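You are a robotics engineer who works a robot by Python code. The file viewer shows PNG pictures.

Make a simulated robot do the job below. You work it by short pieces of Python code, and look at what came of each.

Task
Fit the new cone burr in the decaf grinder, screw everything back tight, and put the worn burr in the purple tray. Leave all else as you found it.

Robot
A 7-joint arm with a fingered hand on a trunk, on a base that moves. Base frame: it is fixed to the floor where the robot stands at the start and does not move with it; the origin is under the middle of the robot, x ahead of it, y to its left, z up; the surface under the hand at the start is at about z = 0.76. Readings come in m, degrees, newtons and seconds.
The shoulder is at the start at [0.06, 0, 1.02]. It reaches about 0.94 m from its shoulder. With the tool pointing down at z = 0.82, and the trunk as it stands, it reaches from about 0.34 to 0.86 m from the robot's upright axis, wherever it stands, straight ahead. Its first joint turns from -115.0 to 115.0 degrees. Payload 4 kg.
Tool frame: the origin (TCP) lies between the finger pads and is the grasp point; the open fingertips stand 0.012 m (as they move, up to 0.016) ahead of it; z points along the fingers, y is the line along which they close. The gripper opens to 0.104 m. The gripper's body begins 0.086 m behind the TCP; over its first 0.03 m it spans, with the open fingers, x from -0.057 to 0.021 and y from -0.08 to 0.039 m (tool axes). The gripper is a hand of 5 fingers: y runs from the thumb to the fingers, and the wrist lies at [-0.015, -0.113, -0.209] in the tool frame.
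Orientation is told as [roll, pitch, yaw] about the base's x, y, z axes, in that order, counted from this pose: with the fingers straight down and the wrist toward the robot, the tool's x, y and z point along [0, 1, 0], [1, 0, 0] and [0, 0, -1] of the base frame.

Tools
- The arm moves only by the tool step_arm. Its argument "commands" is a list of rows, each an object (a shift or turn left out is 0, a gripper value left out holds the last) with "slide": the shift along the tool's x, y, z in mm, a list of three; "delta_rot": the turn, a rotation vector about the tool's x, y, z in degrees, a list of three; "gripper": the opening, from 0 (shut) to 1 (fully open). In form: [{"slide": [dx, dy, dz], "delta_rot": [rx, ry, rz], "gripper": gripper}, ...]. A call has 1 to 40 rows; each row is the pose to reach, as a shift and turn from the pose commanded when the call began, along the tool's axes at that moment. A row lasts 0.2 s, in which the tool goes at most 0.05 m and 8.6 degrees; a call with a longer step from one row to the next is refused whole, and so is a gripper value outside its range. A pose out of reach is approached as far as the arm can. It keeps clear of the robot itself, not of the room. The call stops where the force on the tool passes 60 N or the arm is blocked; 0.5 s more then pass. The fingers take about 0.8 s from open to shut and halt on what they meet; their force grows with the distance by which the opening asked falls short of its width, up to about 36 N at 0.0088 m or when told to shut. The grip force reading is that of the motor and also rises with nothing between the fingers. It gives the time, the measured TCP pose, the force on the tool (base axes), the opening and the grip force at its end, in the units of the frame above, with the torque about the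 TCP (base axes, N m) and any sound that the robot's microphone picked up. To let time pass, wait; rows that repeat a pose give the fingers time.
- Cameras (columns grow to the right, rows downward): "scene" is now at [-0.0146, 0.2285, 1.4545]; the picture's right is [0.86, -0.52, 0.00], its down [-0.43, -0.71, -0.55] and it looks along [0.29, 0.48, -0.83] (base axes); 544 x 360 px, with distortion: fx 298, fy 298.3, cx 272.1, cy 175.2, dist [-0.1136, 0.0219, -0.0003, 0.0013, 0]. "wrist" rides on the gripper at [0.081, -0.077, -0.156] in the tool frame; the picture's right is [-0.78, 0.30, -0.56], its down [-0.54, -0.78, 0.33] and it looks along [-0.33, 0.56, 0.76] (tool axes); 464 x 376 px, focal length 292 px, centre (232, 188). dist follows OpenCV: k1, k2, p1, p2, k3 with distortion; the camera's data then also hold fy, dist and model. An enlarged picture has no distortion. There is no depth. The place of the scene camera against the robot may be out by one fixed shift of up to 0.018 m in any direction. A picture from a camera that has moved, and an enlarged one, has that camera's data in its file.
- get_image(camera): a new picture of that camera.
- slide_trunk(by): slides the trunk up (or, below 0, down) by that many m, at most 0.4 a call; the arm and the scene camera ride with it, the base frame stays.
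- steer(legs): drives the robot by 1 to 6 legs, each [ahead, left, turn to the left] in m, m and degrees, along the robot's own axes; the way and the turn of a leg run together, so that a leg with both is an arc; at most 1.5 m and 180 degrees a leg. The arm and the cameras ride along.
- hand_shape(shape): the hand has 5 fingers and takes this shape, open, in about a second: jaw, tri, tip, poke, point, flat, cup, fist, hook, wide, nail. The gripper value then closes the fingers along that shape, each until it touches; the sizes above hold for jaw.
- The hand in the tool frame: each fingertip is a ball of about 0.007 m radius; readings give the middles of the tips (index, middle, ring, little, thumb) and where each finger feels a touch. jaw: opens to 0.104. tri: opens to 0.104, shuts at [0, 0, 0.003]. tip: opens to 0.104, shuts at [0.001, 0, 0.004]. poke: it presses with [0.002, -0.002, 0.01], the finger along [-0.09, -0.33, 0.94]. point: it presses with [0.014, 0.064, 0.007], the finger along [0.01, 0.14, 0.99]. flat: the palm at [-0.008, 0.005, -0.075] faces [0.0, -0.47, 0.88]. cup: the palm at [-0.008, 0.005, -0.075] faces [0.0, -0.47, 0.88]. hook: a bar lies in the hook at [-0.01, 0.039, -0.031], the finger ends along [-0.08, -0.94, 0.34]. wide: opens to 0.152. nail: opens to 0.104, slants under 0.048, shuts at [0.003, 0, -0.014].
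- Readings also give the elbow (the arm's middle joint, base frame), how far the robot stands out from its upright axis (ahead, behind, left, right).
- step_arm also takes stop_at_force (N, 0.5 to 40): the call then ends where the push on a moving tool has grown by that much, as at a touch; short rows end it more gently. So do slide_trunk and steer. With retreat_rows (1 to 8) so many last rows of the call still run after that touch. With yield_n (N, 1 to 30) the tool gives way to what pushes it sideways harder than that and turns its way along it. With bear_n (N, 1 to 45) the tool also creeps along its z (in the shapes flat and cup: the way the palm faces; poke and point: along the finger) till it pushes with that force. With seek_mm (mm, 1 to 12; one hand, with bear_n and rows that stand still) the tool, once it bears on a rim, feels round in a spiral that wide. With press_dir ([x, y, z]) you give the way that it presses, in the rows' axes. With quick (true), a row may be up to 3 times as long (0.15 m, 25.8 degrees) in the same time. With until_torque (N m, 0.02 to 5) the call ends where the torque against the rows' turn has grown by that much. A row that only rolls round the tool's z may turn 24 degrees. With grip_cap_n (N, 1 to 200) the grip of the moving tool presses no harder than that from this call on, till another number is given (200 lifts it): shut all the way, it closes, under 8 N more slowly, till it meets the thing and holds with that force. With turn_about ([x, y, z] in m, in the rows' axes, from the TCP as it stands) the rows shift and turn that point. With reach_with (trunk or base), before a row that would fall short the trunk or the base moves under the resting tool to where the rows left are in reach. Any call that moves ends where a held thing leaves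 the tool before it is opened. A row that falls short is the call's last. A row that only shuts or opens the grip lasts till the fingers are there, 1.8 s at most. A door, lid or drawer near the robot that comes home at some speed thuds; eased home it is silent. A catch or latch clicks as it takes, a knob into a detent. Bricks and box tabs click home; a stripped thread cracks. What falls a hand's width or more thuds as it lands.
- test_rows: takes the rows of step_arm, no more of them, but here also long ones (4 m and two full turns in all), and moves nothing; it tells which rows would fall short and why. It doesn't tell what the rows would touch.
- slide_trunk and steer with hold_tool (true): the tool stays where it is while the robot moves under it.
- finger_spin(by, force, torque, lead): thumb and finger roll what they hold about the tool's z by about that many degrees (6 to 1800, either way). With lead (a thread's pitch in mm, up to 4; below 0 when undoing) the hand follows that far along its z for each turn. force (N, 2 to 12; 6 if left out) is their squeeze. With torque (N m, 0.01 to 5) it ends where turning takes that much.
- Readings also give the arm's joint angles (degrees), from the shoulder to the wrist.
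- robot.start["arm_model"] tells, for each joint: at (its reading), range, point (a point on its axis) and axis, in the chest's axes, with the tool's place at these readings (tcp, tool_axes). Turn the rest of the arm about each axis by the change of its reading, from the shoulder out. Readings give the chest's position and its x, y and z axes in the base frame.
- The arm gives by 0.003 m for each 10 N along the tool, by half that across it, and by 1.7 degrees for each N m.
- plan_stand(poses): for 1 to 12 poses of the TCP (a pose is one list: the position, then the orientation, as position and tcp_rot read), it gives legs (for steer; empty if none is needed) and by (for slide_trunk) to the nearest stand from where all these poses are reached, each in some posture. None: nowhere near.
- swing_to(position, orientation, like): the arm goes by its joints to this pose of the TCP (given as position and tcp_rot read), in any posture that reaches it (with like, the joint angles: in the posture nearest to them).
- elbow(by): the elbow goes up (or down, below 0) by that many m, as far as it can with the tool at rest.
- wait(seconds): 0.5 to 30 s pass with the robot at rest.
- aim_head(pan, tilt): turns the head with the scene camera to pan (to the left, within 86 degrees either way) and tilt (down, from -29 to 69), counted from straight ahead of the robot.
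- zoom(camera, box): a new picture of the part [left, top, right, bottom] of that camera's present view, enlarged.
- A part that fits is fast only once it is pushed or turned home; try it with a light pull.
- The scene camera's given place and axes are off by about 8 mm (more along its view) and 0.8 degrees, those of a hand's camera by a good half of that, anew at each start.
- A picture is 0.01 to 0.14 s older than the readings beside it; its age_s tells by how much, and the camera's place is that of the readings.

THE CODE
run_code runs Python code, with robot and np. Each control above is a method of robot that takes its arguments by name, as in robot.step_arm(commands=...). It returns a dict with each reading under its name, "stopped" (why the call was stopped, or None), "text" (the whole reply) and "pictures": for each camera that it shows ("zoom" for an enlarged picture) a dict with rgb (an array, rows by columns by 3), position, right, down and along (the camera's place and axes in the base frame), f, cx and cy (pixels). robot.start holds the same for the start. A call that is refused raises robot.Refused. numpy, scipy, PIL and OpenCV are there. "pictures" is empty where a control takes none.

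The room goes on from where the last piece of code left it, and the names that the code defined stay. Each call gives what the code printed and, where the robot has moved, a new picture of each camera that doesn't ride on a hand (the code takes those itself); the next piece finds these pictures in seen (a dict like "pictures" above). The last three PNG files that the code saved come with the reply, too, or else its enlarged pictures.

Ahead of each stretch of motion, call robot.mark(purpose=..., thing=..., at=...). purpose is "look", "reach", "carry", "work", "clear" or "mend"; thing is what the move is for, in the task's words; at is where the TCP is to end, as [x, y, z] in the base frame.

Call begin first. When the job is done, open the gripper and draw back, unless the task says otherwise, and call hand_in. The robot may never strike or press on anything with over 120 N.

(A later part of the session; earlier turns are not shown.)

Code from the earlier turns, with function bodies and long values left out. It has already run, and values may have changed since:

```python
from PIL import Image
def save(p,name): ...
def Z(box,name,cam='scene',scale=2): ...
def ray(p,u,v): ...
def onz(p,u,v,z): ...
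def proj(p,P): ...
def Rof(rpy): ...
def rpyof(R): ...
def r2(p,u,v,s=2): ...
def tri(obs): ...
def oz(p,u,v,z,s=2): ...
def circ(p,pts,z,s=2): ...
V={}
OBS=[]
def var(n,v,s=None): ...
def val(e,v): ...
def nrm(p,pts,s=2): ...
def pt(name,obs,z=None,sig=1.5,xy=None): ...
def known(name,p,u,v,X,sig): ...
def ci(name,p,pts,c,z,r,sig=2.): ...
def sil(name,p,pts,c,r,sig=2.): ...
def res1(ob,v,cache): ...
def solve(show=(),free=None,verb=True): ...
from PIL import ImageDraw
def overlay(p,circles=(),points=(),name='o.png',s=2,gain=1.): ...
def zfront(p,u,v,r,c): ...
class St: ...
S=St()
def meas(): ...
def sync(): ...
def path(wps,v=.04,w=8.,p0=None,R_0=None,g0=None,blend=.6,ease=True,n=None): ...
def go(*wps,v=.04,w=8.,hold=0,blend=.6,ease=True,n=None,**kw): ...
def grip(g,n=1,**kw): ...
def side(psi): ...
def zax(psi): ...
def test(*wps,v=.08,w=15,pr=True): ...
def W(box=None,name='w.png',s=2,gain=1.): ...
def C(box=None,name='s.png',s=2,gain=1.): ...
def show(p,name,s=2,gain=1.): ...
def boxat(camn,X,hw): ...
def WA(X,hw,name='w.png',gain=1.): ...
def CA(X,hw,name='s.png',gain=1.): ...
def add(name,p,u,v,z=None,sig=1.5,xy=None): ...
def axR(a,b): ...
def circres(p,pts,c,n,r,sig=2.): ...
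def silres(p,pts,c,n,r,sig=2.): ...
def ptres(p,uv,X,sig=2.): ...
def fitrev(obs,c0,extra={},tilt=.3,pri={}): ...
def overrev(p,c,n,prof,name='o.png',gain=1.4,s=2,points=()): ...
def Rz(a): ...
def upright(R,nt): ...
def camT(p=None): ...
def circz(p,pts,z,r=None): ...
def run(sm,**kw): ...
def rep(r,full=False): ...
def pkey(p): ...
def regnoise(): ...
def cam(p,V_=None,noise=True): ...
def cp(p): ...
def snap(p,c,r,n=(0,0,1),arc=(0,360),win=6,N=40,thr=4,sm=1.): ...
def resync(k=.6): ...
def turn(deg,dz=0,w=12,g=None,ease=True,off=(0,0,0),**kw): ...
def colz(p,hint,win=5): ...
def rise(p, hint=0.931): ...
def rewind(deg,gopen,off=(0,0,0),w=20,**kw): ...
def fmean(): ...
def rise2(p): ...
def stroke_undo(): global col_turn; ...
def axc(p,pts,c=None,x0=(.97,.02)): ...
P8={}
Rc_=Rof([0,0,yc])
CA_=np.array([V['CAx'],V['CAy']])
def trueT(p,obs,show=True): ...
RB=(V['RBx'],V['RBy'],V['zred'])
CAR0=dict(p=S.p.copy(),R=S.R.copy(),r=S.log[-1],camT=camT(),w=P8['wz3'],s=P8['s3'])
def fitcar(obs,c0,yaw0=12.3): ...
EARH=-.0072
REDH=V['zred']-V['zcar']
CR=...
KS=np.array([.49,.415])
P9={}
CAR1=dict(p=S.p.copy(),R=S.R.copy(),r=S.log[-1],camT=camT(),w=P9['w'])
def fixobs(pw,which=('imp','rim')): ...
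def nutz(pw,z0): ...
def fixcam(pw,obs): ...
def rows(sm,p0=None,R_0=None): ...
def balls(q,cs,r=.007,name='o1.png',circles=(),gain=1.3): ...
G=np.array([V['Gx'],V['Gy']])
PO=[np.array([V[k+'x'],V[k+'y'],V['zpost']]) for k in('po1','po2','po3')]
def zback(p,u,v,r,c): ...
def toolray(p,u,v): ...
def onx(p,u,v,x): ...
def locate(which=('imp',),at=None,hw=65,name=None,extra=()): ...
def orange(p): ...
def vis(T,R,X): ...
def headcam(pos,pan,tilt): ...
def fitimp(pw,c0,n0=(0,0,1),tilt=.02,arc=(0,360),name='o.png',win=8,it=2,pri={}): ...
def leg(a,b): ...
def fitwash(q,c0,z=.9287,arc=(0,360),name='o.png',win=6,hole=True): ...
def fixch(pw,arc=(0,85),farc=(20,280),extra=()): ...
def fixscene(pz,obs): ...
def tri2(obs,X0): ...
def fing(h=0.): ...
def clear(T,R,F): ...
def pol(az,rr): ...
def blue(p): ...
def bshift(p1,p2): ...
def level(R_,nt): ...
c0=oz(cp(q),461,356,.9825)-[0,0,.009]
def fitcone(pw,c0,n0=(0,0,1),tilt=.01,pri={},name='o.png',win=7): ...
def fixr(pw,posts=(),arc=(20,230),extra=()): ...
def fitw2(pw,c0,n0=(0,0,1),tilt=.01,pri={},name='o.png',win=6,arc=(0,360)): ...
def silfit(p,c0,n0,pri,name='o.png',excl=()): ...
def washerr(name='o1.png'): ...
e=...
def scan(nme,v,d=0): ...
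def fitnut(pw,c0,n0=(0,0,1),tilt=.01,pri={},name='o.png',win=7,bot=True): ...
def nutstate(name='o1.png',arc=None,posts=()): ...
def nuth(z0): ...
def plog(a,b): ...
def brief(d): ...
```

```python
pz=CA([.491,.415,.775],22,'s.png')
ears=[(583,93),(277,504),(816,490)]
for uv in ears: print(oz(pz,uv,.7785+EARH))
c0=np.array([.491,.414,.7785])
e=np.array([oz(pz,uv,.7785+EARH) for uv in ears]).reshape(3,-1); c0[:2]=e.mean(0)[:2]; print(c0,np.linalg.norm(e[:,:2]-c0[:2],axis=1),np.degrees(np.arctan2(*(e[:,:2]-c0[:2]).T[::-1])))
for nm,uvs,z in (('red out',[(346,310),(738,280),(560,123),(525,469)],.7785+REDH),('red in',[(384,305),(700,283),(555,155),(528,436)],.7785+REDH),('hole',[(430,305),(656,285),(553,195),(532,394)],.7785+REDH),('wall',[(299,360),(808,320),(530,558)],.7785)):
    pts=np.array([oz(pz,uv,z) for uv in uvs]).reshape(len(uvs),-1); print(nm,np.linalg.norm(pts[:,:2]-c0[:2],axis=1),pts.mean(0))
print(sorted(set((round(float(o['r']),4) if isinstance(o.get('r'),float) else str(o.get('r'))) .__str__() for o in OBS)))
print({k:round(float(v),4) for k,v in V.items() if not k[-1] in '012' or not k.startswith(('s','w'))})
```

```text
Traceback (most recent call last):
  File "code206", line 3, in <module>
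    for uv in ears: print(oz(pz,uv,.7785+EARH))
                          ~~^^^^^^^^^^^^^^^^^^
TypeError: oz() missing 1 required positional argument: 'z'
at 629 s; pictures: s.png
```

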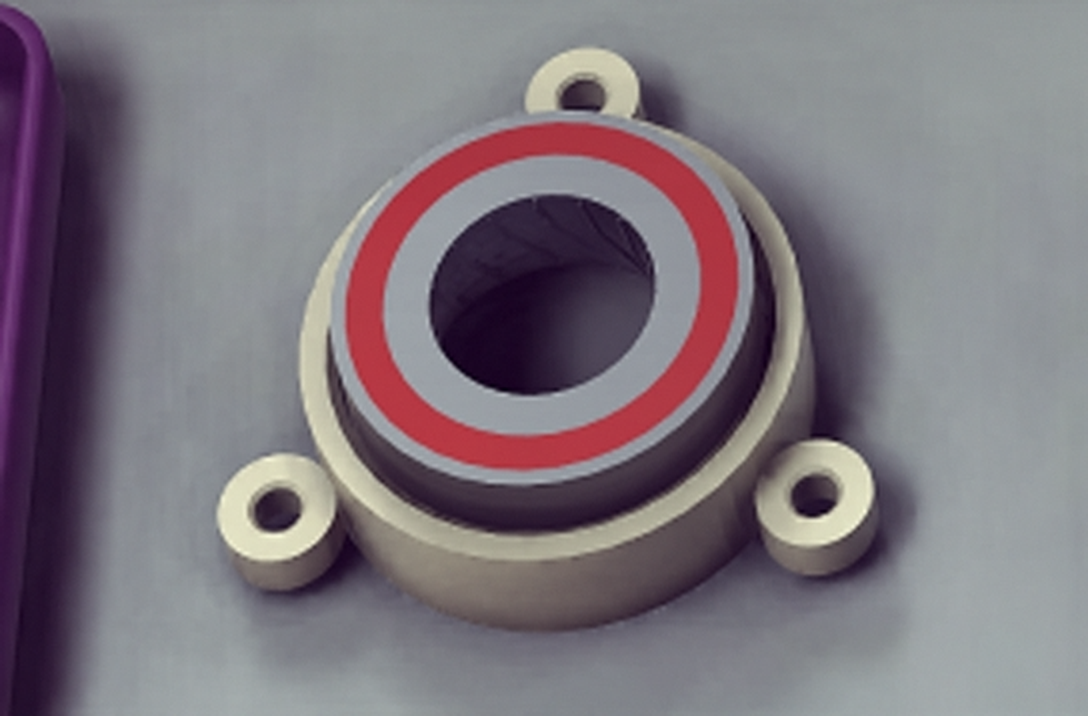

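```python
e=np.array([oz(pz,*uv,.7785+EARH) for uv in ears]).reshape(3,-1); c0=np.array([.491,.414,.7785]); c0[:2]=e.mean(0)[:2]; print(c0,np.linalg.norm(e[:,:2]-c0[:2],axis=1),np.degrees(np.arctan2(*(e[:,:2]-c0[:2]).T[::-1])))
for nm,uvs,z in (('red out',[(346,310),(738,280),(560,123),(525,469)],.7785+REDH),('red in',[(384,305),(700,283),(555,155),(528,436)],.7785+REDH),('hole',[(430,305),(656,285),(553,195),(532,394)],.7785+REDH),('wall',[(299,360),(808,320),(530,558)],.7785)):
    pts=np.array([oz(pz,*uv,z) for uv in uvs]).reshape(len(uvs),-1); print(nm,np.linalg.norm(pts[:,:2]-c0[:2],axis=1),pts.mean(0))
print({k:round(float(v),4) for k,v in V.items() if not k[-1] in '012' or not k.startswith(('s','w'))})
```

```text
[0.4846 0.423  0.7785] [0.0413 0.0414 0.0416] [  12.4248  132.0369 -107.6412]
red out [0.0259 0.0263 0.0254 0.0265] [0.484  0.4226 0.79  ]
red in [0.0209 0.0212 0.0204 0.0217] [0.484  0.4227 0.79  ]
hole [0.0148 0.0153 0.0143 0.0156] [0.4839 0.4225 0.79  ]
wall [0.0339 0.0344 0.0333] [0.473  0.4203 0.7785]
{'zb': 0.7693, 'zt': 0.761, 'zbase': 0.7771, 'zpeg': 0.7808, 'zpin': 0.7788, 'b1x': 0.2027, 'b1y': 0.6318, 'b2x': 0.3572, 'b2y': 0.6657, 'b3x': 0.4213, 'b3y': 0.364, 'b4x': 0.2663, 'b4y': 0.3306, 'g1x': 0.3233, 'g1y': 0.6274, 'g2x': 0.2472, 'g2y': 0.6113, 'g3x': 0.26, 'g3y': 0.5508, 'g4x': 0.2731, 'g4y': 0.49, 'p1x': 0.2856, 'p1y': 0.4292, 'p2x': 0.2987, 'p2y': 0.3688, 'p3x': 0.3751, 'p3y': 0.3853, 'nbx': 0.3488, 'nby': 0.5058, 'nbz': 0.8032, 'flx': 0.3648, 'fly': 0.2937, 'blx': 0.5597, 'bly': 0.3339, 'tubex': 0.7604, 'tubey': 0.1099, 'tubez': 0.8064, 'tcx': 0.1669, 'tcy': 0.6716, 'Gx': 0.509, 'Gy': 0.2543, 'zcb': 0.9295, 'rcb': 0.0623, 'zct': 0.9816, 'rct': 0.0592, 'zlid': 1.1115, 'rlid': 0.0587, 'rbody': 0.0553, 'cupx': 0.4194, 'cupy': 0.2357, 'zcup':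 0.8382, 'rcup': 0.0245, 'zknob': 1.1302, 'zseal': 1.0052, 'rseal': 0.0291, 'rhop': 0.0569, 'ringx': 0.6137, 'ringy': 0.0783, 'zring': 0.7885, 'rringo': 0.026, 'rringi': 0.0187, 'zst': 1.008, 'rsi': 0.0191, 'zneck': 0.983, 'rneck': 0.0289, 'hb1x': 0.7878, 'hb1y': 0.1614, 'hb1z': 0.771, 'ns_-0.0146_0.2285_1.45450': -0.0, 'ns_-0.0146_0.2285_1.45451': -0.0, 'ns_-0.0146_0.2285_1.45452': 0.0001, 'ns_0.0371_0.1713_1.46780': -0.0001, 'ns_0.0371_0.1713_1.46781': 0.0001, 'ns_0.0371_0.1713_1.46782': 0.0004, 'nw_0.2913_0.2516_1.06840': -0.0001, 'nw_0.2913_0.2516_1.06841': 0.0001, 'nw_0.2913_0.2516_1.06842': -0.0003, 'ns_0.0381_0.1718_1.63820': 0.0, 'ns_0.0381_0.1718_1.63821': 0.0001, 'ns_0.0381_0.1718_1.63822': -0.0001, 'nw_0.2692_0.1237_1.19070': 0.0, 'nw_0.2692_0.1237_1.19071': -0.0, 'nw_0.2692_0.1237_1.19072': -0.0005, 'nw_0.4407_0.0627_0.97940': -0.0, 'nw_0.4407_0.0627_0.97941': -0.0006, 'nw_0.4407_0.0627_0.97942': -0.0, 'ns_0.0397_0.1715_1.63720': 0.0003, 'ns_0.0397_0.1715_1.63721': -0.0, 'ns_0.0397_0.1715_1.63722': -0.0001, 'nw_0.5419_0.3622_1.20390': -0.0001, 'nw_0.5419_0.3622_1.20391': 0.0014, 'nw_0.5419_0.3622_1.20392': -0.0003, 'ns_0.0387_0.1727_1.63710': 0.0, 'ns_0.0387_0.1727_1.63711': 0.0, 'ns_0.0387_0.1727_1.63712': 0.0, 'zred': 0.9782, 'rred': 0.0263, 'zrim': 0.9407, 'rrimi': 0.0499, 'znut': 0.9903, 'rnut': 0.0122, 'zcar': 0.9667, 'rcar': 0.0333, 'zpost': 0.9601, 'RBx': 0.5087, 'RBy': 0.2541, 'CAx': 0.5091, 'CAy': 0.2543, 'po1x': 0.5493, 'po1y': 0.2628, 'po2x': 0.4819, 'po2y': 0.2847, 'po3x': 0.4968, 'po3y': 0.2154, 'nw_0.5729_0.3478_1.18840': -0.0002, 'nw_0.5729_0.3478_1.18841': -0.0002, 'nw_0.5729_0.3478_1.18842': 0.0004, 'ns_0.0388_0.1702_1.63840': -0.0001, 'ns_0.0388_0.1702_1.63841': -0.0001, 'ns_0.0388_0.1702_1.63842': -0.0001, 'ns_0.0393_0.1723_1.63740': -0.0,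 'ns_0.0393_0.1723_1.63741': -0.0, 'ns_0.0393_0.1723_1.63742': -0.0001, 'nw_0.5729_0.3478_1.18850': 0.0003, 'nw_0.5729_0.3478_1.18851': 0.0002, 'nw_0.5729_0.3478_1.18852': 0.0004, 'znb': 0.9736, 'zwb': 0.9688, 'rw': 0.0116, 'zcone': 0.9452, 'rcone': 0.0185, 'zimp': 0.936, 'rimp': 0.0289, 'nw_0.5409_0.3600_1.19040': -0.0004, 'nw_0.5409_0.3600_1.19041': -0.0007, 'nw_0.5409_0.3600_1.19042': 0.0004, 'ns_0.0391_0.1723_1.63630': -0.0001, 'ns_0.0391_0.1723_1.63631': 0.0001, 'ns_0.0391_0.1723_1.63632': -0.0, 'rct_n': 0.0116, 'rhole': 0.0053, 'zcb_n': 0.7798, 'rcb_n': 0.0187, 'zstep': 0.7765, 'rstep': 0.0076, 'rpeg': 0.0039, 'nw_0.2339_0.4568_0.95120': 0.0001, 'nw_0.2339_0.4568_0.95121': 0.0004, 'nw_0.2339_0.4568_0.95122': -0.0002, 'zwt': 0.9726, 'rwi': 0.0061, 'zsh': 0.9863, 'rsht': 0.0032, 'rsh': 0.0039, 'WAx': 0.5094, 'WAy': 0.2542, 'nw_0.4046_0.2959_1.15290': 0.0006, 'nw_0.4046_0.2959_1.15291': 0.0004, 'nw_0.4046_0.2959_1.15292': -0.0002, 'ns_0.0390_0.1715_1.63580': 0.0, 'ns_0.0390_0.1715_1.63581': 0.0001, 'ns_0.0390_0.1715_1.63582': 0.0, 'nw_0.1576_0.4902_0.96090': 0.0001, 'nw_0.1576_0.4902_0.96091': 0.0008, 'nw_0.1576_0.4902_0.96092': 0.0001, 'zhub': 0.945, 'rhub': 0.0121, 'rshaft': 0.0049, 'zshl': 0.9712, 'ns_0.0389_0.1712_1.63510': -0.0002, 'ns_0.0389_0.1712_1.63511': -0.0001, 'ns_0.0389_0.1712_1.63512': -0.0001, 'nw_0.3964_0.2667_1.16860': 0.0002, 'nw_0.3964_0.2667_1.16861': -0.0001, 'nw_0.3964_0.2667_1.16862': 0.0002, 'ns_0.0391_0.1712_1.63510': 0.0003, 'ns_0.0391_0.1712_1.63511': -0.0001, 'ns_0.0391_0.1712_1.63512': -0.0, 'nw_0.2367_0.5186_0.97510': -0.0, 'nw_0.2367_0.5186_0.97511': -0.0004, 'nw_0.2367_0.5186_0.97512': 0.0003, 'W2x': 0.273, 'W2y': 0.4906, 'zw2': 0.7812, 'nw_0.1608_0.4938_0.96000': -0.0002, 'nw_0.1608_0.4938_0.96001': -0.0011, 'nw_0.1608_0.4938_0.96002':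 -0.0002, 'nw_0.1586_0.4932_0.93830': -0.0004, 'nw_0.1586_0.4932_0.93831': -0.0, 'nw_0.1586_0.4932_0.93832': -0.0001}
at 629 s; pictures: none, as the robot has not moved
```

```python
for k in P9:
    p=P9[k]; print(k,p['cam'],(p.get('r') or {}).get('clock'),(p.get('r') or {}).get('position'))
pa=CA([.42,.42,.775],70,None)
im=Image.fromarray(np.asarray(pa['rgb'])).resize((1088,720),Image.LANCZOS); d=ImageDraw.Draw(im)
for X_ in [(V['p3x'],V['p3y'],V['zpin']),(V['p2x'],V['p2y'],V['zpin']),(V['b3x'],V['b3y'],V['zb']),(V['blx'],V['bly'],V['zbase']),(V['flx'],V['fly'],V['zbase']),(.491,.415,.79),(.4846,.423,.79),(.461,.538,.765)]+[(*PO[i][:2],.9597) for i in range(3)]:
    u,v=(proj(cp(pa),X_)[0]+.5)*2-.5; d.ellipse([u-3,v-3,u+3,v+3],fill=(0,255,0))
im.save('o.png')
show(P9['s2'],'s.png',2)
```

```text
w w 115.0 [0.4913, 0.4134, 0.7767]
s s 115.0 [0.4913, 0.4134, 0.7767]
w2 w 116.5 [0.4909, 0.4154, 0.7772]
w3 w 120.4 [0.5093, 0.2516, 1.0353]
s2 s 120.4 [0.5093, 0.2516, 1.0353]
w4 w 122.0 [0.5102, 0.253, 0.9874]
w5 w 122.8 [0.5083, 0.255, 0.9877]
w6 w 124.9 [0.508, 0.2532, 0.9864]
s6 s 124.9 [0.508, 0.2532, 0.9864]
w7 w 126.5 [0.5093, 0.2595, 0.9871]
s7 s 126.5 [0.5093, 0.2595, 0.9871]
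w8 w 189.3 [0.5086, 0.2534, 0.9901]
s8 s 189.3 [0.5086, 0.2534, 0.9901]
w9 w 246.3 [0.5078, 0.2544, 0.9983]
s9 s 246.3 [0.5078, 0.2544, 0.9983]
at 629 s; pictures: o.png, s.png
```

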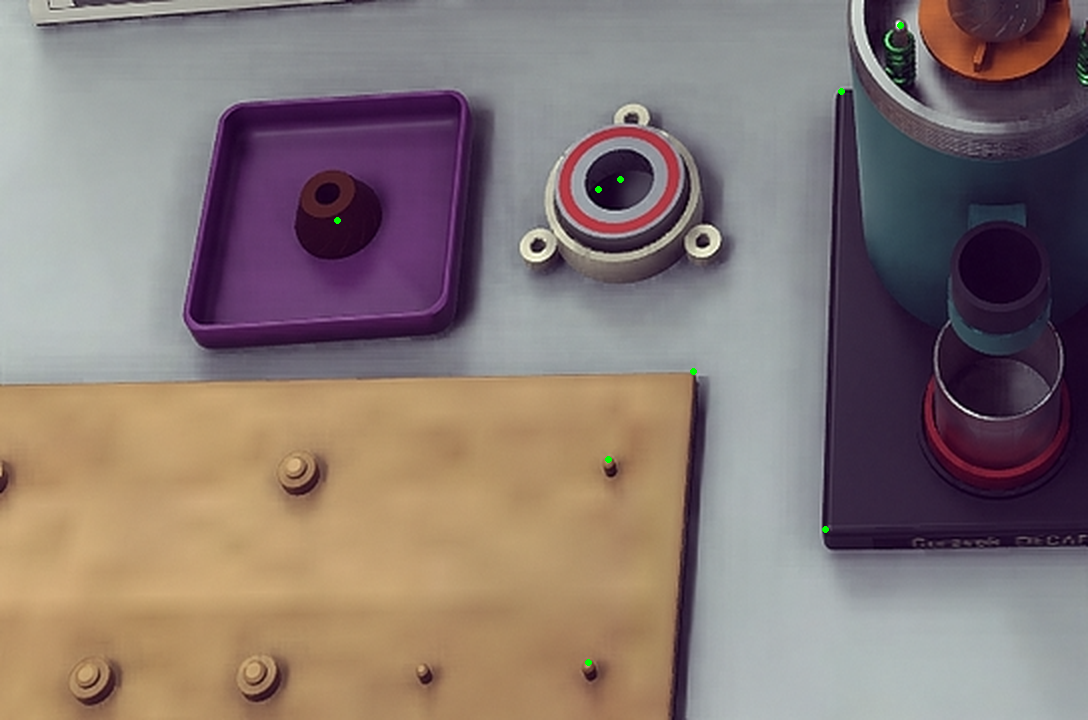

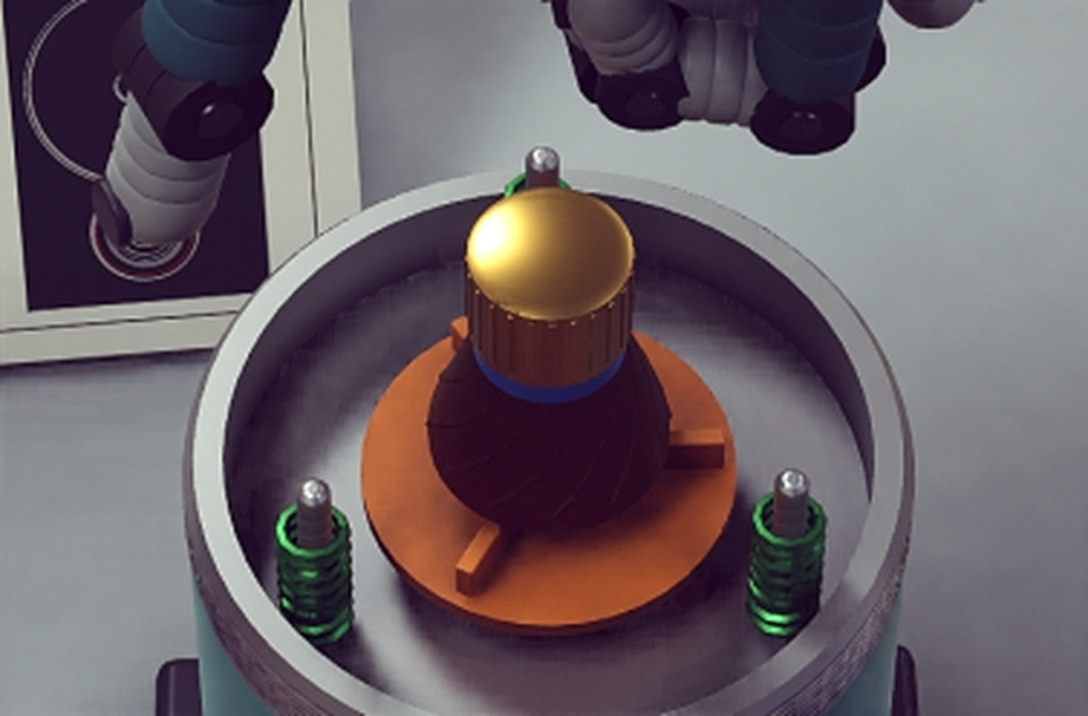

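```python
q=cp(pz)
e=np.array([oz(q,*uv,.7785+EARH) for uv in ears]).reshape(3,-1); c0=np.array([.491,.414,.7785]); c0[:2]=e.mean(0)[:2]; print(c0,np.linalg.norm(e[:,:2]-c0[:2],axis=1),np.degrees(np.arctan2(*(e[:,:2]-c0[:2]).T[::-1])))
for nm,uvs,z in (('red out',[(346,310),(738,280),(560,123),(525,469)],.7785+REDH),('red in',[(384,305),(700,283),(555,155),(528,436)],.7785+REDH),('hole',[(430,305),(656,285),(553,195),(532,394)],.7785+REDH),('wall',[(299,360),(808,320),(530,558)],.7785)):
    pts=np.array([oz(q,*uv,z) for uv in uvs]).reshape(len(uvs),-1); print(nm,np.linalg.norm(pts[:,:2]-c0[:2],axis=1),pts.mean(0))
print(np.degrees(np.arctan2(*(np.array(PO)[:,:2]-G).T[::-1])),np.linalg.norm(np.array(PO)[:,:2]-G,axis=1))
print(S.p,rpyof(S.R),meas()[0])
show(CAR0['w'],'w.png',2); show(CAR0['s'],'s.png',2)
```

```text
[0.4919 0.4156 0.7785] [0.0411 0.0411 0.0411] [  12.7397  132.6192 -107.3326]
red out [0.0258 0.0258 0.025  0.0266] [0.491  0.4153 0.79  ]
red in [0.0208 0.0208 0.0201 0.0218] [0.491  0.4154 0.79  ]
hole [0.0148 0.015  0.014  0.0157] [0.491  0.4153 0.79  ]
wall [0.0336 0.034  0.0332] [0.4803 0.4129 0.7785]
[  12.0853  131.7169 -107.367 ] [0.0412 0.0408 0.0407]
[0.5088 0.2551 0.9852] [  0.       0.     129.0029] [0.507  0.2539 0.9854]
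at 629 s; pictures: w.png, s.png
```

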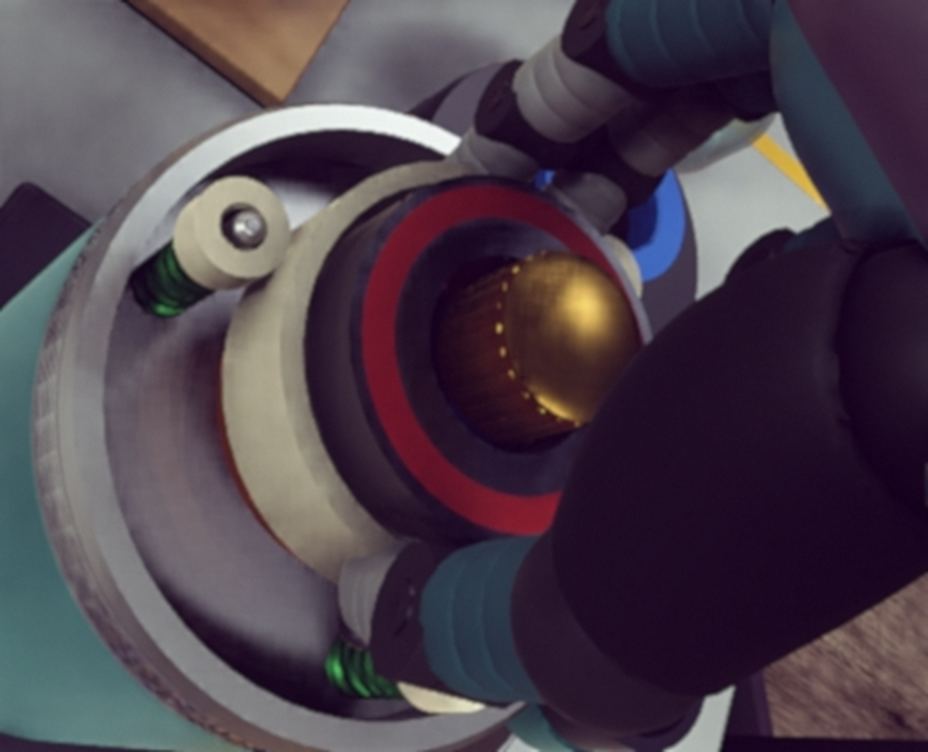

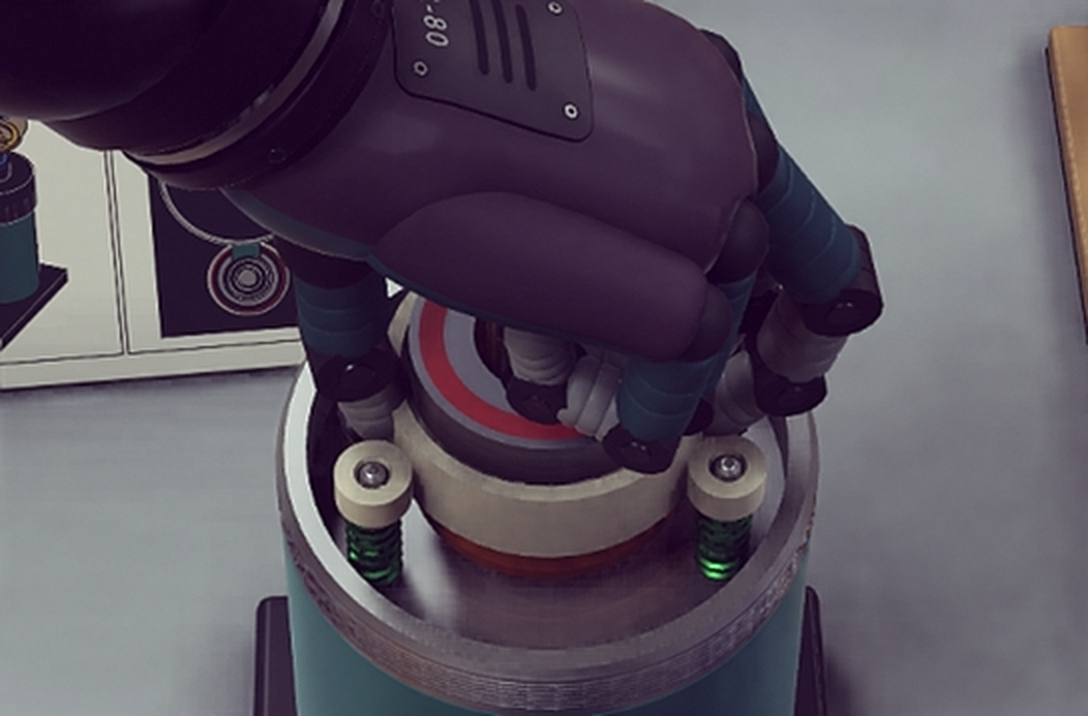

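```python
resync(1.)
KC=np.array([.4915,.4155,.7768]); YC=-72.4
wps=[(S.p+[0,0,.012],[0,0,132],.5),((.508,.262,1.025),[0,0,155],.7),((.505,.30,1.025),[0,0,-150],.9),((.494,.40,.97),[0,0,-95],.95),(KC+[0,0,.09],[0,0,YC-3],1.),(KC+[0,0,.036],[0,0,YC],1.)]
sm,t=test(*wps,v=.05,w=8)
if 'short' not in t.split('fingertips')[0] or 'none' in t.split('fingertips')[0].lower() or True: print(t[:300])
```

```text
resync d(mm) [-1.9478 -1.6319 -1.1828] rot [-0.14  0.81 -0.  ]
21 every row is in reach

every row is in reach
fingertips at the last pose, as now bent (base frame): [[0.501, 0.404, 0.81], [0.486, 0.417, 0.872], [0.469, 0.415, 0.878], [0.457, 0.412, 0.884], [0.483, 0.429, 0.812]]
at 629 s; pictures: scene
```

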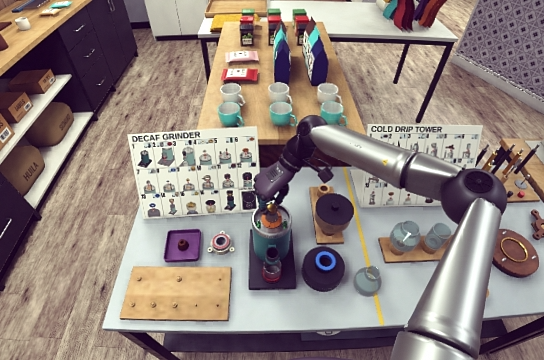

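```python
robot.mark(purpose='clear',thing='brass nut',at=[.508,.262,1.025])
grip(.42)
robot.mark(purpose='reach',thing='ring burr carrier',at=KC.tolist())
r=go(*wps,v=.04,w=8); assert not r['stopped'] and 'out of reach' not in r['text']
r=rep(robot.hand_shape(shape='tri')); S.g=1
pw=WA(KC,70,'w.png'); print(camT(pw)[0],rpyof(camT(pw)[1]),S.p)
pz=CA(np.r_[G,.965],25,'s.png')
```

```text
clock 630.3 | posit [0.5083, 0.2557, 0.9827] | tcp_r [0.6, -0.3, 128.5] | force [0.2, 0.1, -0.2] | momen [-0.01, 0.0, 0.0] | openi 0.0446 | gripp 0.1 | joint [18.8, 78.4, 75.3, 76.1, 142.9, -71.7, 96.4]
    mean force: [-0.92, -0.75, -0.64]
    joints allow a turn about the tool's z of: [80.0, -290.0]
    stops so far: 1
clock 635.4 | posit [0.4959, 0.4174, 0.8132] | tcp_r [-0.1, 0.0, -73.3] | force [0.0, 0.6, -0.6] | momen [-0.05, 0.02, 0.01] | openi 0.0898 | gripp 0.0 | joint [-40.7, 90.6, 41.3, 37.2, 109.6, -92.6, -33.7]
    joints allow a turn about the tool's z of: [20.0, -240.0]
    stops so far: 1
clock 636.3 | posit [0.496, 0.4174, 0.8132] | tcp_r [-0.1, 0.1, -73.3] | force [-1.0, 0.2, -0.2] | momen [0.01, -0.02, 0.01] | openi 0.0952 | gripp 0.1 | joint [-40.6, 90.6, 41.3, 37.2, 109.6, -92.5, -33.7]
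    stops so far: 1
[0.4959 0.4178 0.813 ] [  0.045   -0.0505 -73.4383] [0.4915 0.4155 0.8128]
at 637 s; pictures: scene, w.png, s.png
```

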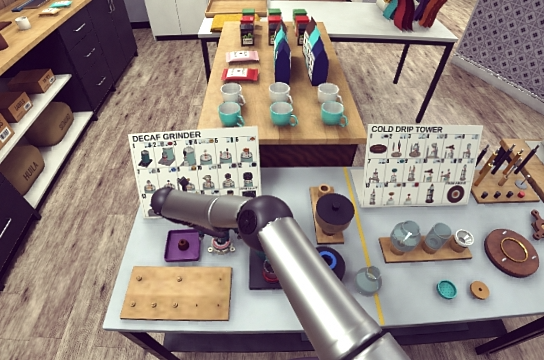

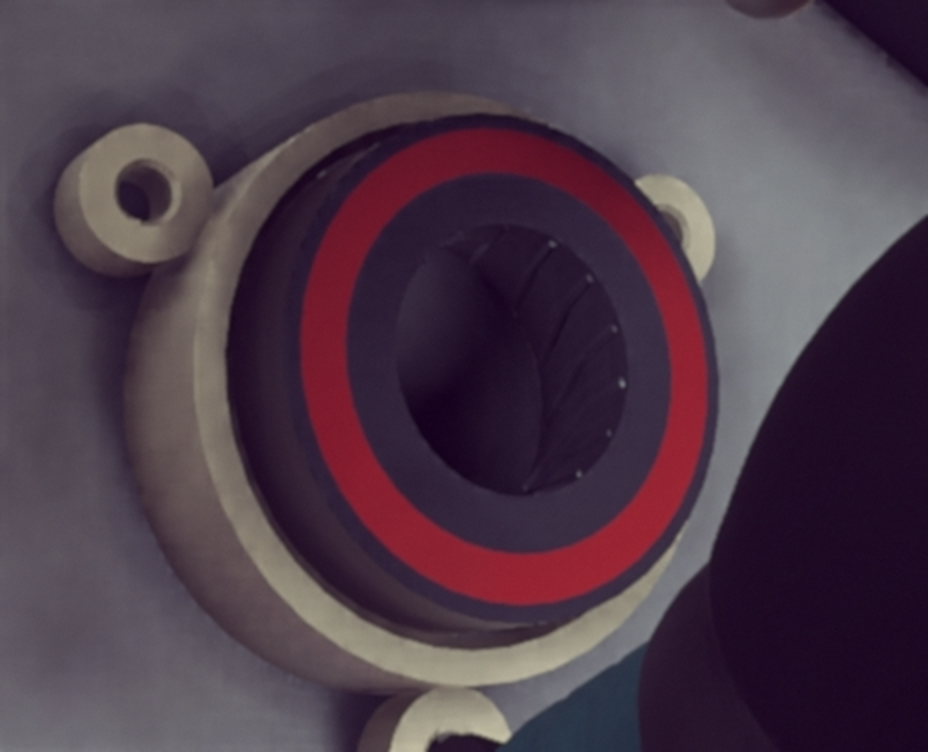

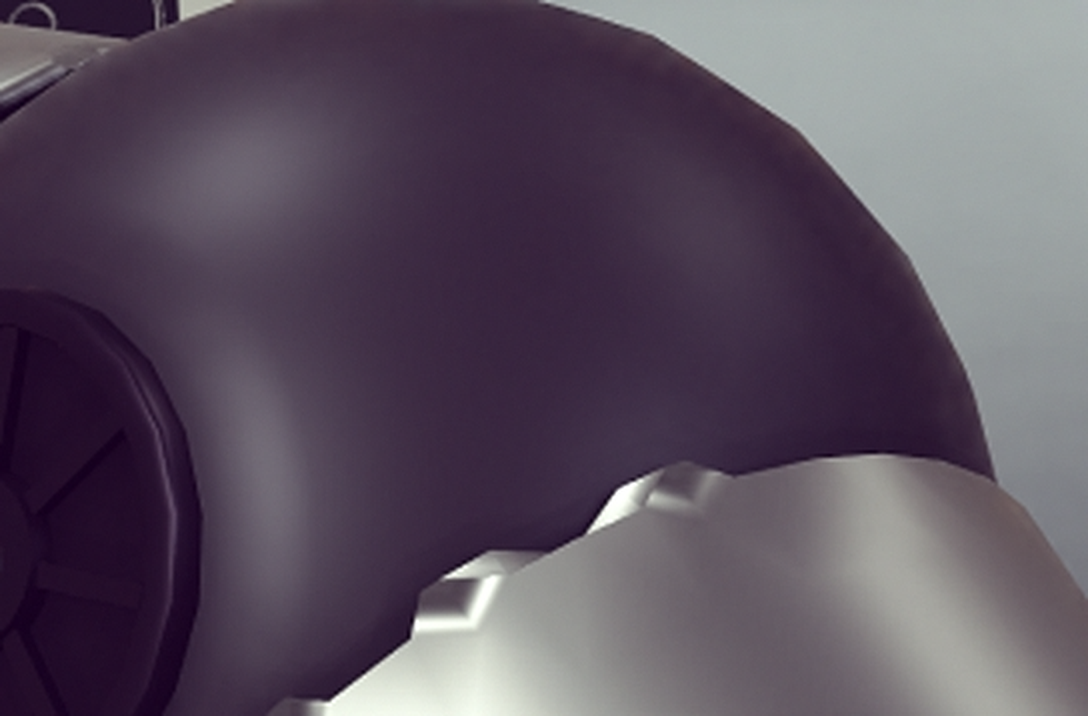

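```python
resync(1.)
def carfit(pw,c0,n0=(0,0,1),yaw0=12.5,ears=(),wallarc=None,name='o.png',redarc=(0,360),win=8,extra=[]):
    c=np.array(c0,float); n=np.array(n0,float)
    for w in (win,3):
        obs=[('c',pw,snap(pw,c+REDH*n,.0261,n=n,win=min(w,6),N=40,arc=redarc,thr=8),REDH,.0261,2),('c',pw,snap(pw,c+REDH*n,.0210,n=n,win=min(w,6),N=40,arc=redarc,thr=8),REDH,.0210,2)]
        if wallarc: obs.append(('c',pw,snap(pw,c,.0334,n=n,win=w,N=20,arc=wallarc),0,.0334,3))
        obs+=[('e',pw,uv,k,1.5) for k,uv in ears]+extra
        c,R_=fitcar(obs,c,yaw0); n=R_[:,2]
    im=Image.fromarray(np.asarray(pw['rgb'])); im=im.resize((im.width*2,im.height*2),Image.LANCZOS); d=ImageDraw.Draw(im); t=np.linspace(0,2*np.pi,60)
    cs=[(np.array([0,0,REDH]),.0261),(np.array([0,0,REDH]),.021),(np.zeros(3),.0334)]+[(Rz(120*k)@[.041,0,EARH],r_) for k in range(3) for r_ in (.0031,.0078)]
    for o,r_ in cs:
        for u,v in (proj(cp(pw),c+(o+r_*np.c_[np.cos(t),np.sin(t),0*t])[::(1 if r_>.01 else 4)]@R_.T)+.5)*2-.5: d.ellipse([u-1,v-1,u+1,v+1],fill=(0,255,0))
    if name: im.save(name)
    return c,R_
c,Rk=carfit(pw,[.4915,.4155,.7785],ears=[(0,(148,193))],wallarc=(20,130))
T,R=camT(pw); print('carrier in tool',R.T@(c-T)*1000)
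```

```text
resync d(mm) [4.4288 2.1177 0.3031] rot [ 0.02  0.04 -0.97]
c [0.4917 0.4154 0.7779] n [0.0224 0.0167 0.9996] tilt 1.6 yaw 12.47 rms 1.96
c [0.4915 0.4151 0.7774] n [0.0292 0.0189 0.9994] tilt 1.99 yaw 12.21 rms 0.86
carrier in tool [-5.0469  1.3131 35.5722]
at 639 s; pictures: o.png
```

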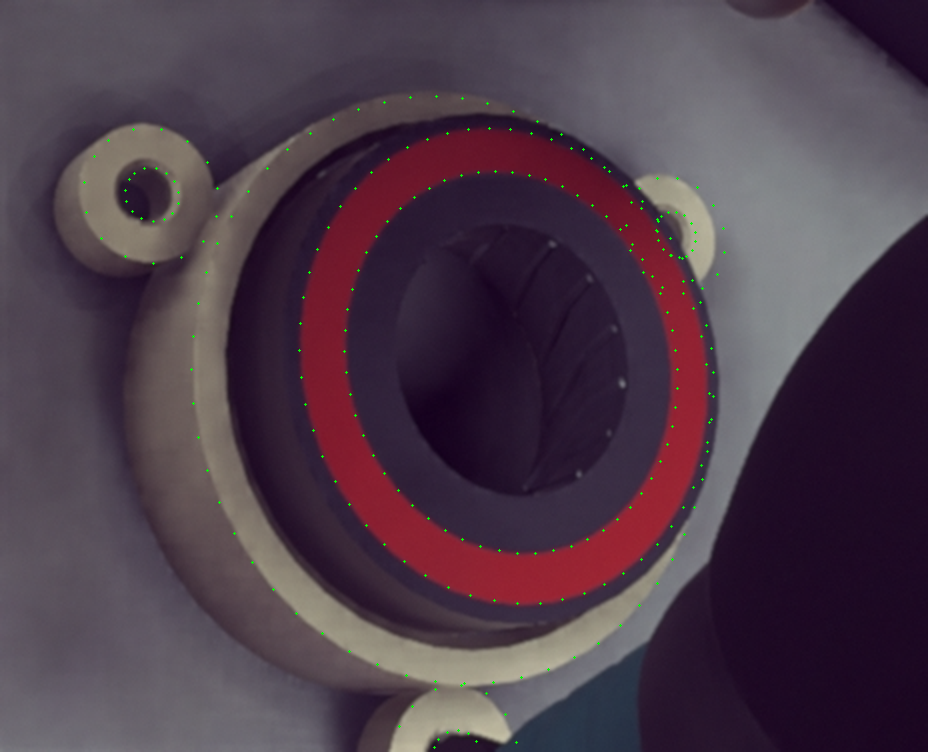

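```python
KC=np.array([.4916,.4154,.7765])
r=go((KC+[0,0,.018],[0,0,-72.6],.92),(KC,[0,0,-72.6],.84),v=.015,w=4); assert not r['stopped']
pw=WA(KC,80,'w.png'); T,R=camT(pw); print(T,rpyof(R))
print(S.r['fingertips'])
c,Rk=carfit(pw,[.4915,.4153,.7782],redarc=(-60,130),wallarc=(0,90))
print('carrier in tool',R.T@(c-T)*1000)
```

```text
clock 642.1 | posit [0.4925, 0.4168, 0.7758] | tcp_r [0.4, -0.3, -72.6] | force [-0.1, -0.2, 0.3] | momen [0.0, 0.01, -0.01] | openi 0.0879 | gripp 0.1 | joint [-41.9, 94.9, 40.7, 34.4, 108.4, -90.0, -33.6]
    joints allow a turn about the tool's z of: [20.0, -240.0]
    stops so far: 1
[0.492  0.4166 0.7748] [  0.2602  -0.1268 -72.5427]
[[0.0083, 0.0479, 0.0055], [-0.0094, 0.0471, 0.0039], [-0.0244, -0.0071, -0.0562], [-0.0358, -0.008, -0.0637], [-0.0001, -0.0452, 0.0055]]
c [0.492  0.4136 0.7764] n [0.014  0.0192 0.9997] tilt 1.36 yaw 12.5 rms 0.64
c [0.4922 0.4142 0.7772] n [0.021  0.0115 0.9997] tilt 1.37 yaw 12.5 rms 0.48
carrier in tool [-0.5972  2.4167 -2.3952]
at 642 s; pictures: scene, w.png, o.png
```

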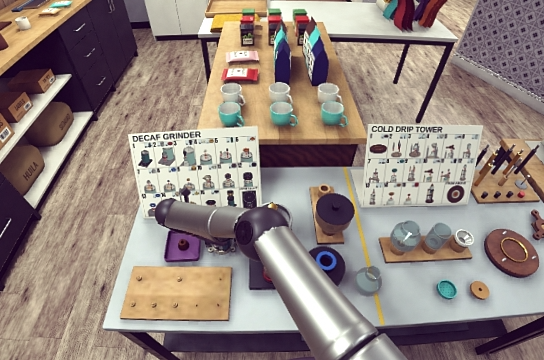

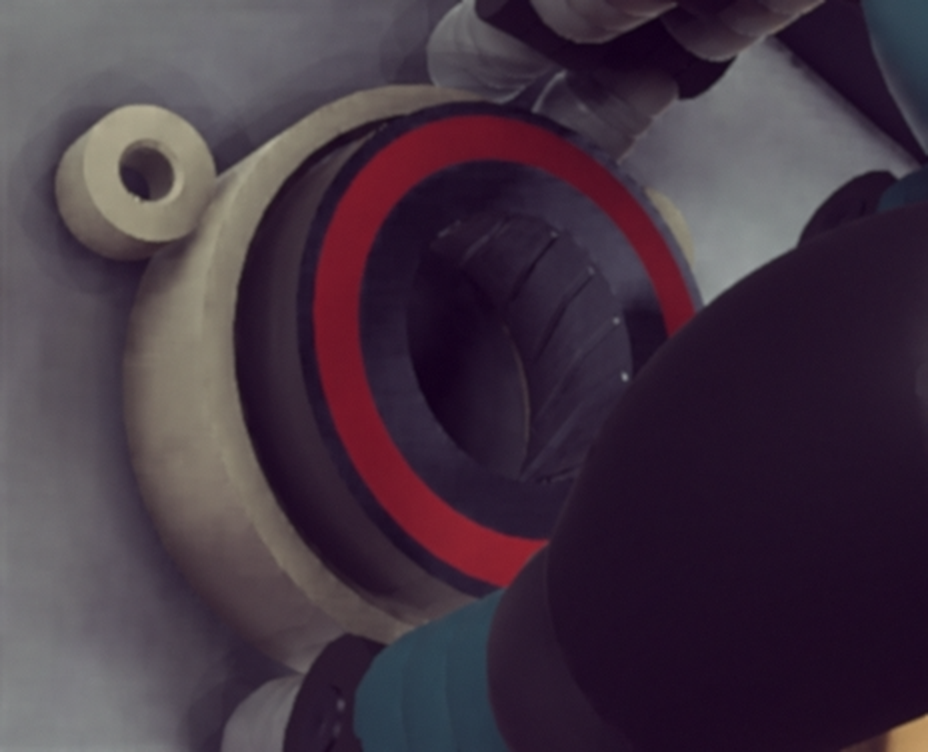

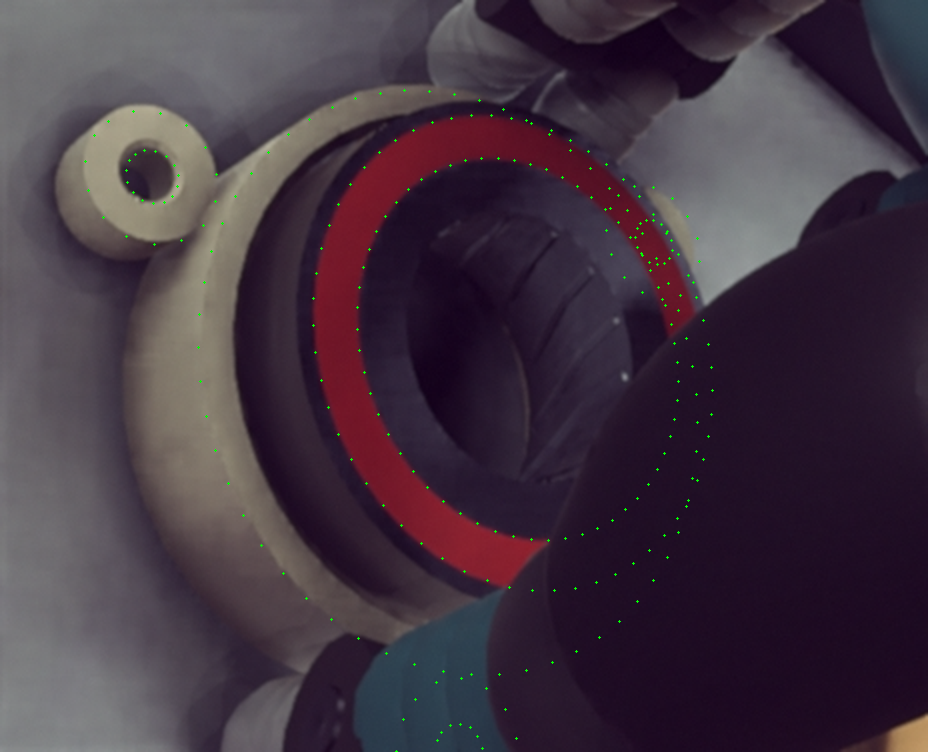

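```python
KREF=dict(w=pw,T=T,R=R)
r=go((S.p+S.R@[0,.0008,-.0006],None,.76),n=1)
r=grip(0,grip_cap_n=24)
pw1=WA(KC,80,None)
robot.mark(purpose='carry',thing='ring burr carrier',at=[.509,.2542,.965])
r=go((S.p+[0,0,.03],),v=.012)
T,R=camT(); pw=WA(T,80,'w.png'); print(S.r['fingertips'])
c,Rk=carfit(pw,T+R@[-.0003,.0005,-.002],redarc=(-60,130),wallarc=(0,90))
print('carrier in tool',R.T@(c-T)*1000, R.T@Rk[:,2])
```

```text
clock 643.0 | posit [0.4912, 0.4141, 0.774] | tcp_r [0.4, -0.3, -72.6] | force [-0.6, -0.5, 0.1] | momen [0.01, -0.01, 0.01] | openi 0.0776 | gripp 0.0 | joint [-41.7, 94.7, 40.7, 35.1, 108.3, -89.9, -33.3]
    joints allow a turn about the tool's z of: [20.0, -240.0]
    stops so far: 1
clock 644.6 | posit [0.4909, 0.4144, 0.7737] | tcp_r [0.4, -0.2, -72.6] | force [-1.0, 0.4, 0.2] | momen [0.05, 0.04, 0.0] | openi 0.0541 | gripp 24.0 | joint [-41.7, 94.7, 40.7, 35.2, 108.3, -89.8, -33.3]
    mean force: [-0.11, -0.28, 0.05]
    touch: [[0.0077, 0.0318, 0.0043], [-0.0084, 0.0316, 0.0043], -, -, [0.0003, -0.0331, 0.0029]]
    joints allow a turn about the tool's z of: [20.0, -240.0]
    stops so far: 1
clock 646.0 | posit [0.4909, 0.4146, 0.8059] | tcp_r [0.4, -0.3, -72.6] | force [-0.2, 0.5, -2.6] | momen [0.01, 0.05, -0.01] | openi 0.0541 | gripp 24.5 | joint [-40.0, 90.4, 41.4, 39.9, 108.7, -91.4, -32.3]
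    touch: [[0.0082, 0.0336, 0.0045], [-0.0076, 0.0323, 0.0042], -, -, [0.0017, -0.0334, 0.0023]]
    joints allow a turn about the tool's z of: [30.0, -240.0]
    stops so far: 1
[[0.0087, 0.0371, 0.0042], [-0.009, 0.0357, 0.0045], [-0.0243, -0.0054, -0.0647], [-0.0368, -0.0047, -0.0698], [0.0005, -0.0376, 0.0032]]
c [0.4919 0.414  0.8086] n [0.0249 0.0215 0.9995] tilt 1.89 yaw 12.5 rms 1.63
c [0.492  0.4142 0.8087] n [0.0295 0.0176 0.9994] tilt 1.97 yaw 12.5 rms 0.55
carrier in tool [ 0.634   1.1414 -2.2072] [ 0.0396 -0.0053 -0.9992]
at 646 s; pictures: scene, w.png, o.png
```

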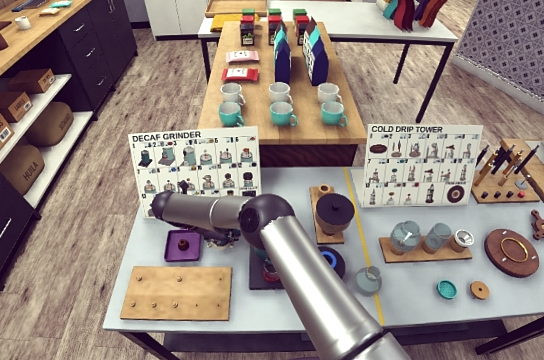

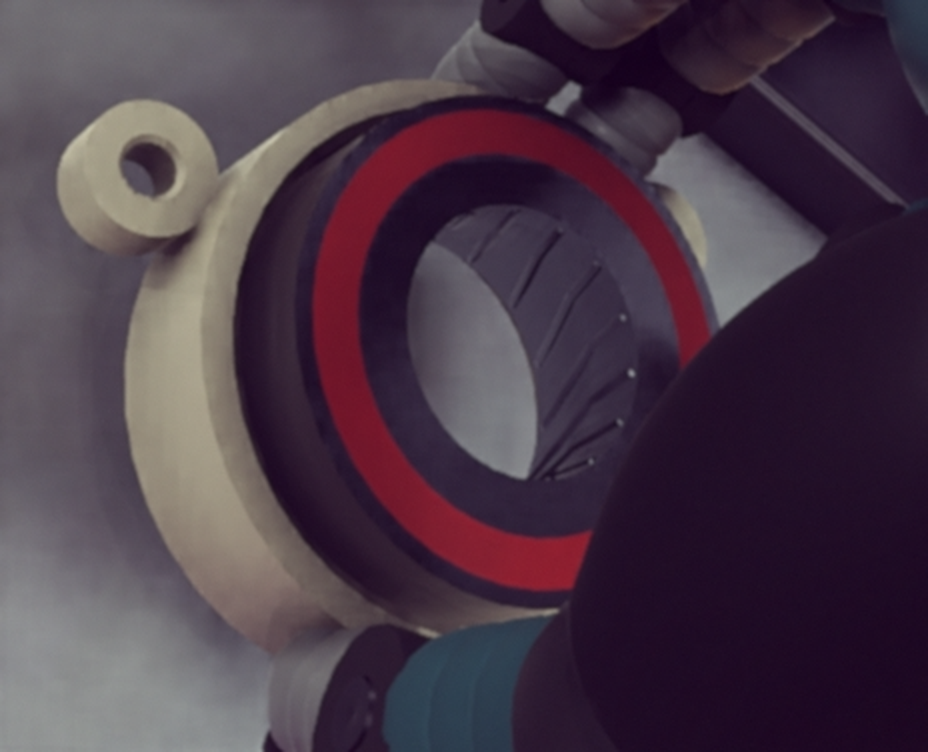

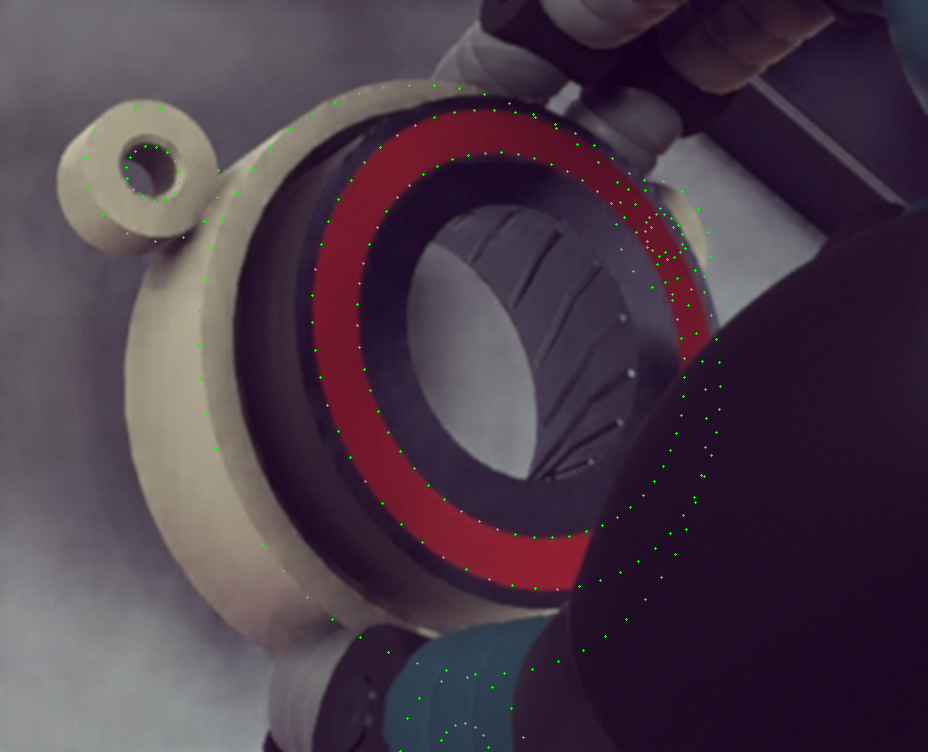

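```python
resync(.7)
wps=[((.493,.411,.94),),((.497,.375,1.02),),((.508,.275,1.028),[0,0,-73]),((G[0],G[1],1.012),[0,0,-73])]
r=go(*wps,v=.03,w=5); assert not r['stopped'] and 'out of reach' not in r['text']
T,R=camT(); print(T,rpyof(R),S.p)
pw=WA(np.r_[G,.985],100,'w.png'); pz=CA(np.r_[G,.985],30,'s.png')
```

```text
resync d(mm) [-0.8394  0.1921 -0.8963] rot [-0.1  -0.43  0.03]
clock 649.3 | posit [0.5085, 0.2526, 1.0107] | tcp_r [-0.2, 0.1, -72.8] | force [0.0, 0.7, -4.0] | momen [0.02, -0.02, -0.03] | openi 0.0534 | gripp 23.8 | joint [-13.0, 55.3, 46.5, 81.8, 115.1, -91.6, -33.4]
    touch: [[0.0087, 0.032, 0.004], [-0.0081, 0.032, 0.0041], -, -, [-0.0014, -0.033, 0.0026]]
    joints allow a turn about the tool's z of: [240.0, -110.0]
    stops so far: 1
[0.509  0.2543 1.01  ] [ -0.0257   0.0801 -72.939 ] [0.509  0.2542 1.012 ]
at 649 s; pictures: scene, w.png, s.png
```

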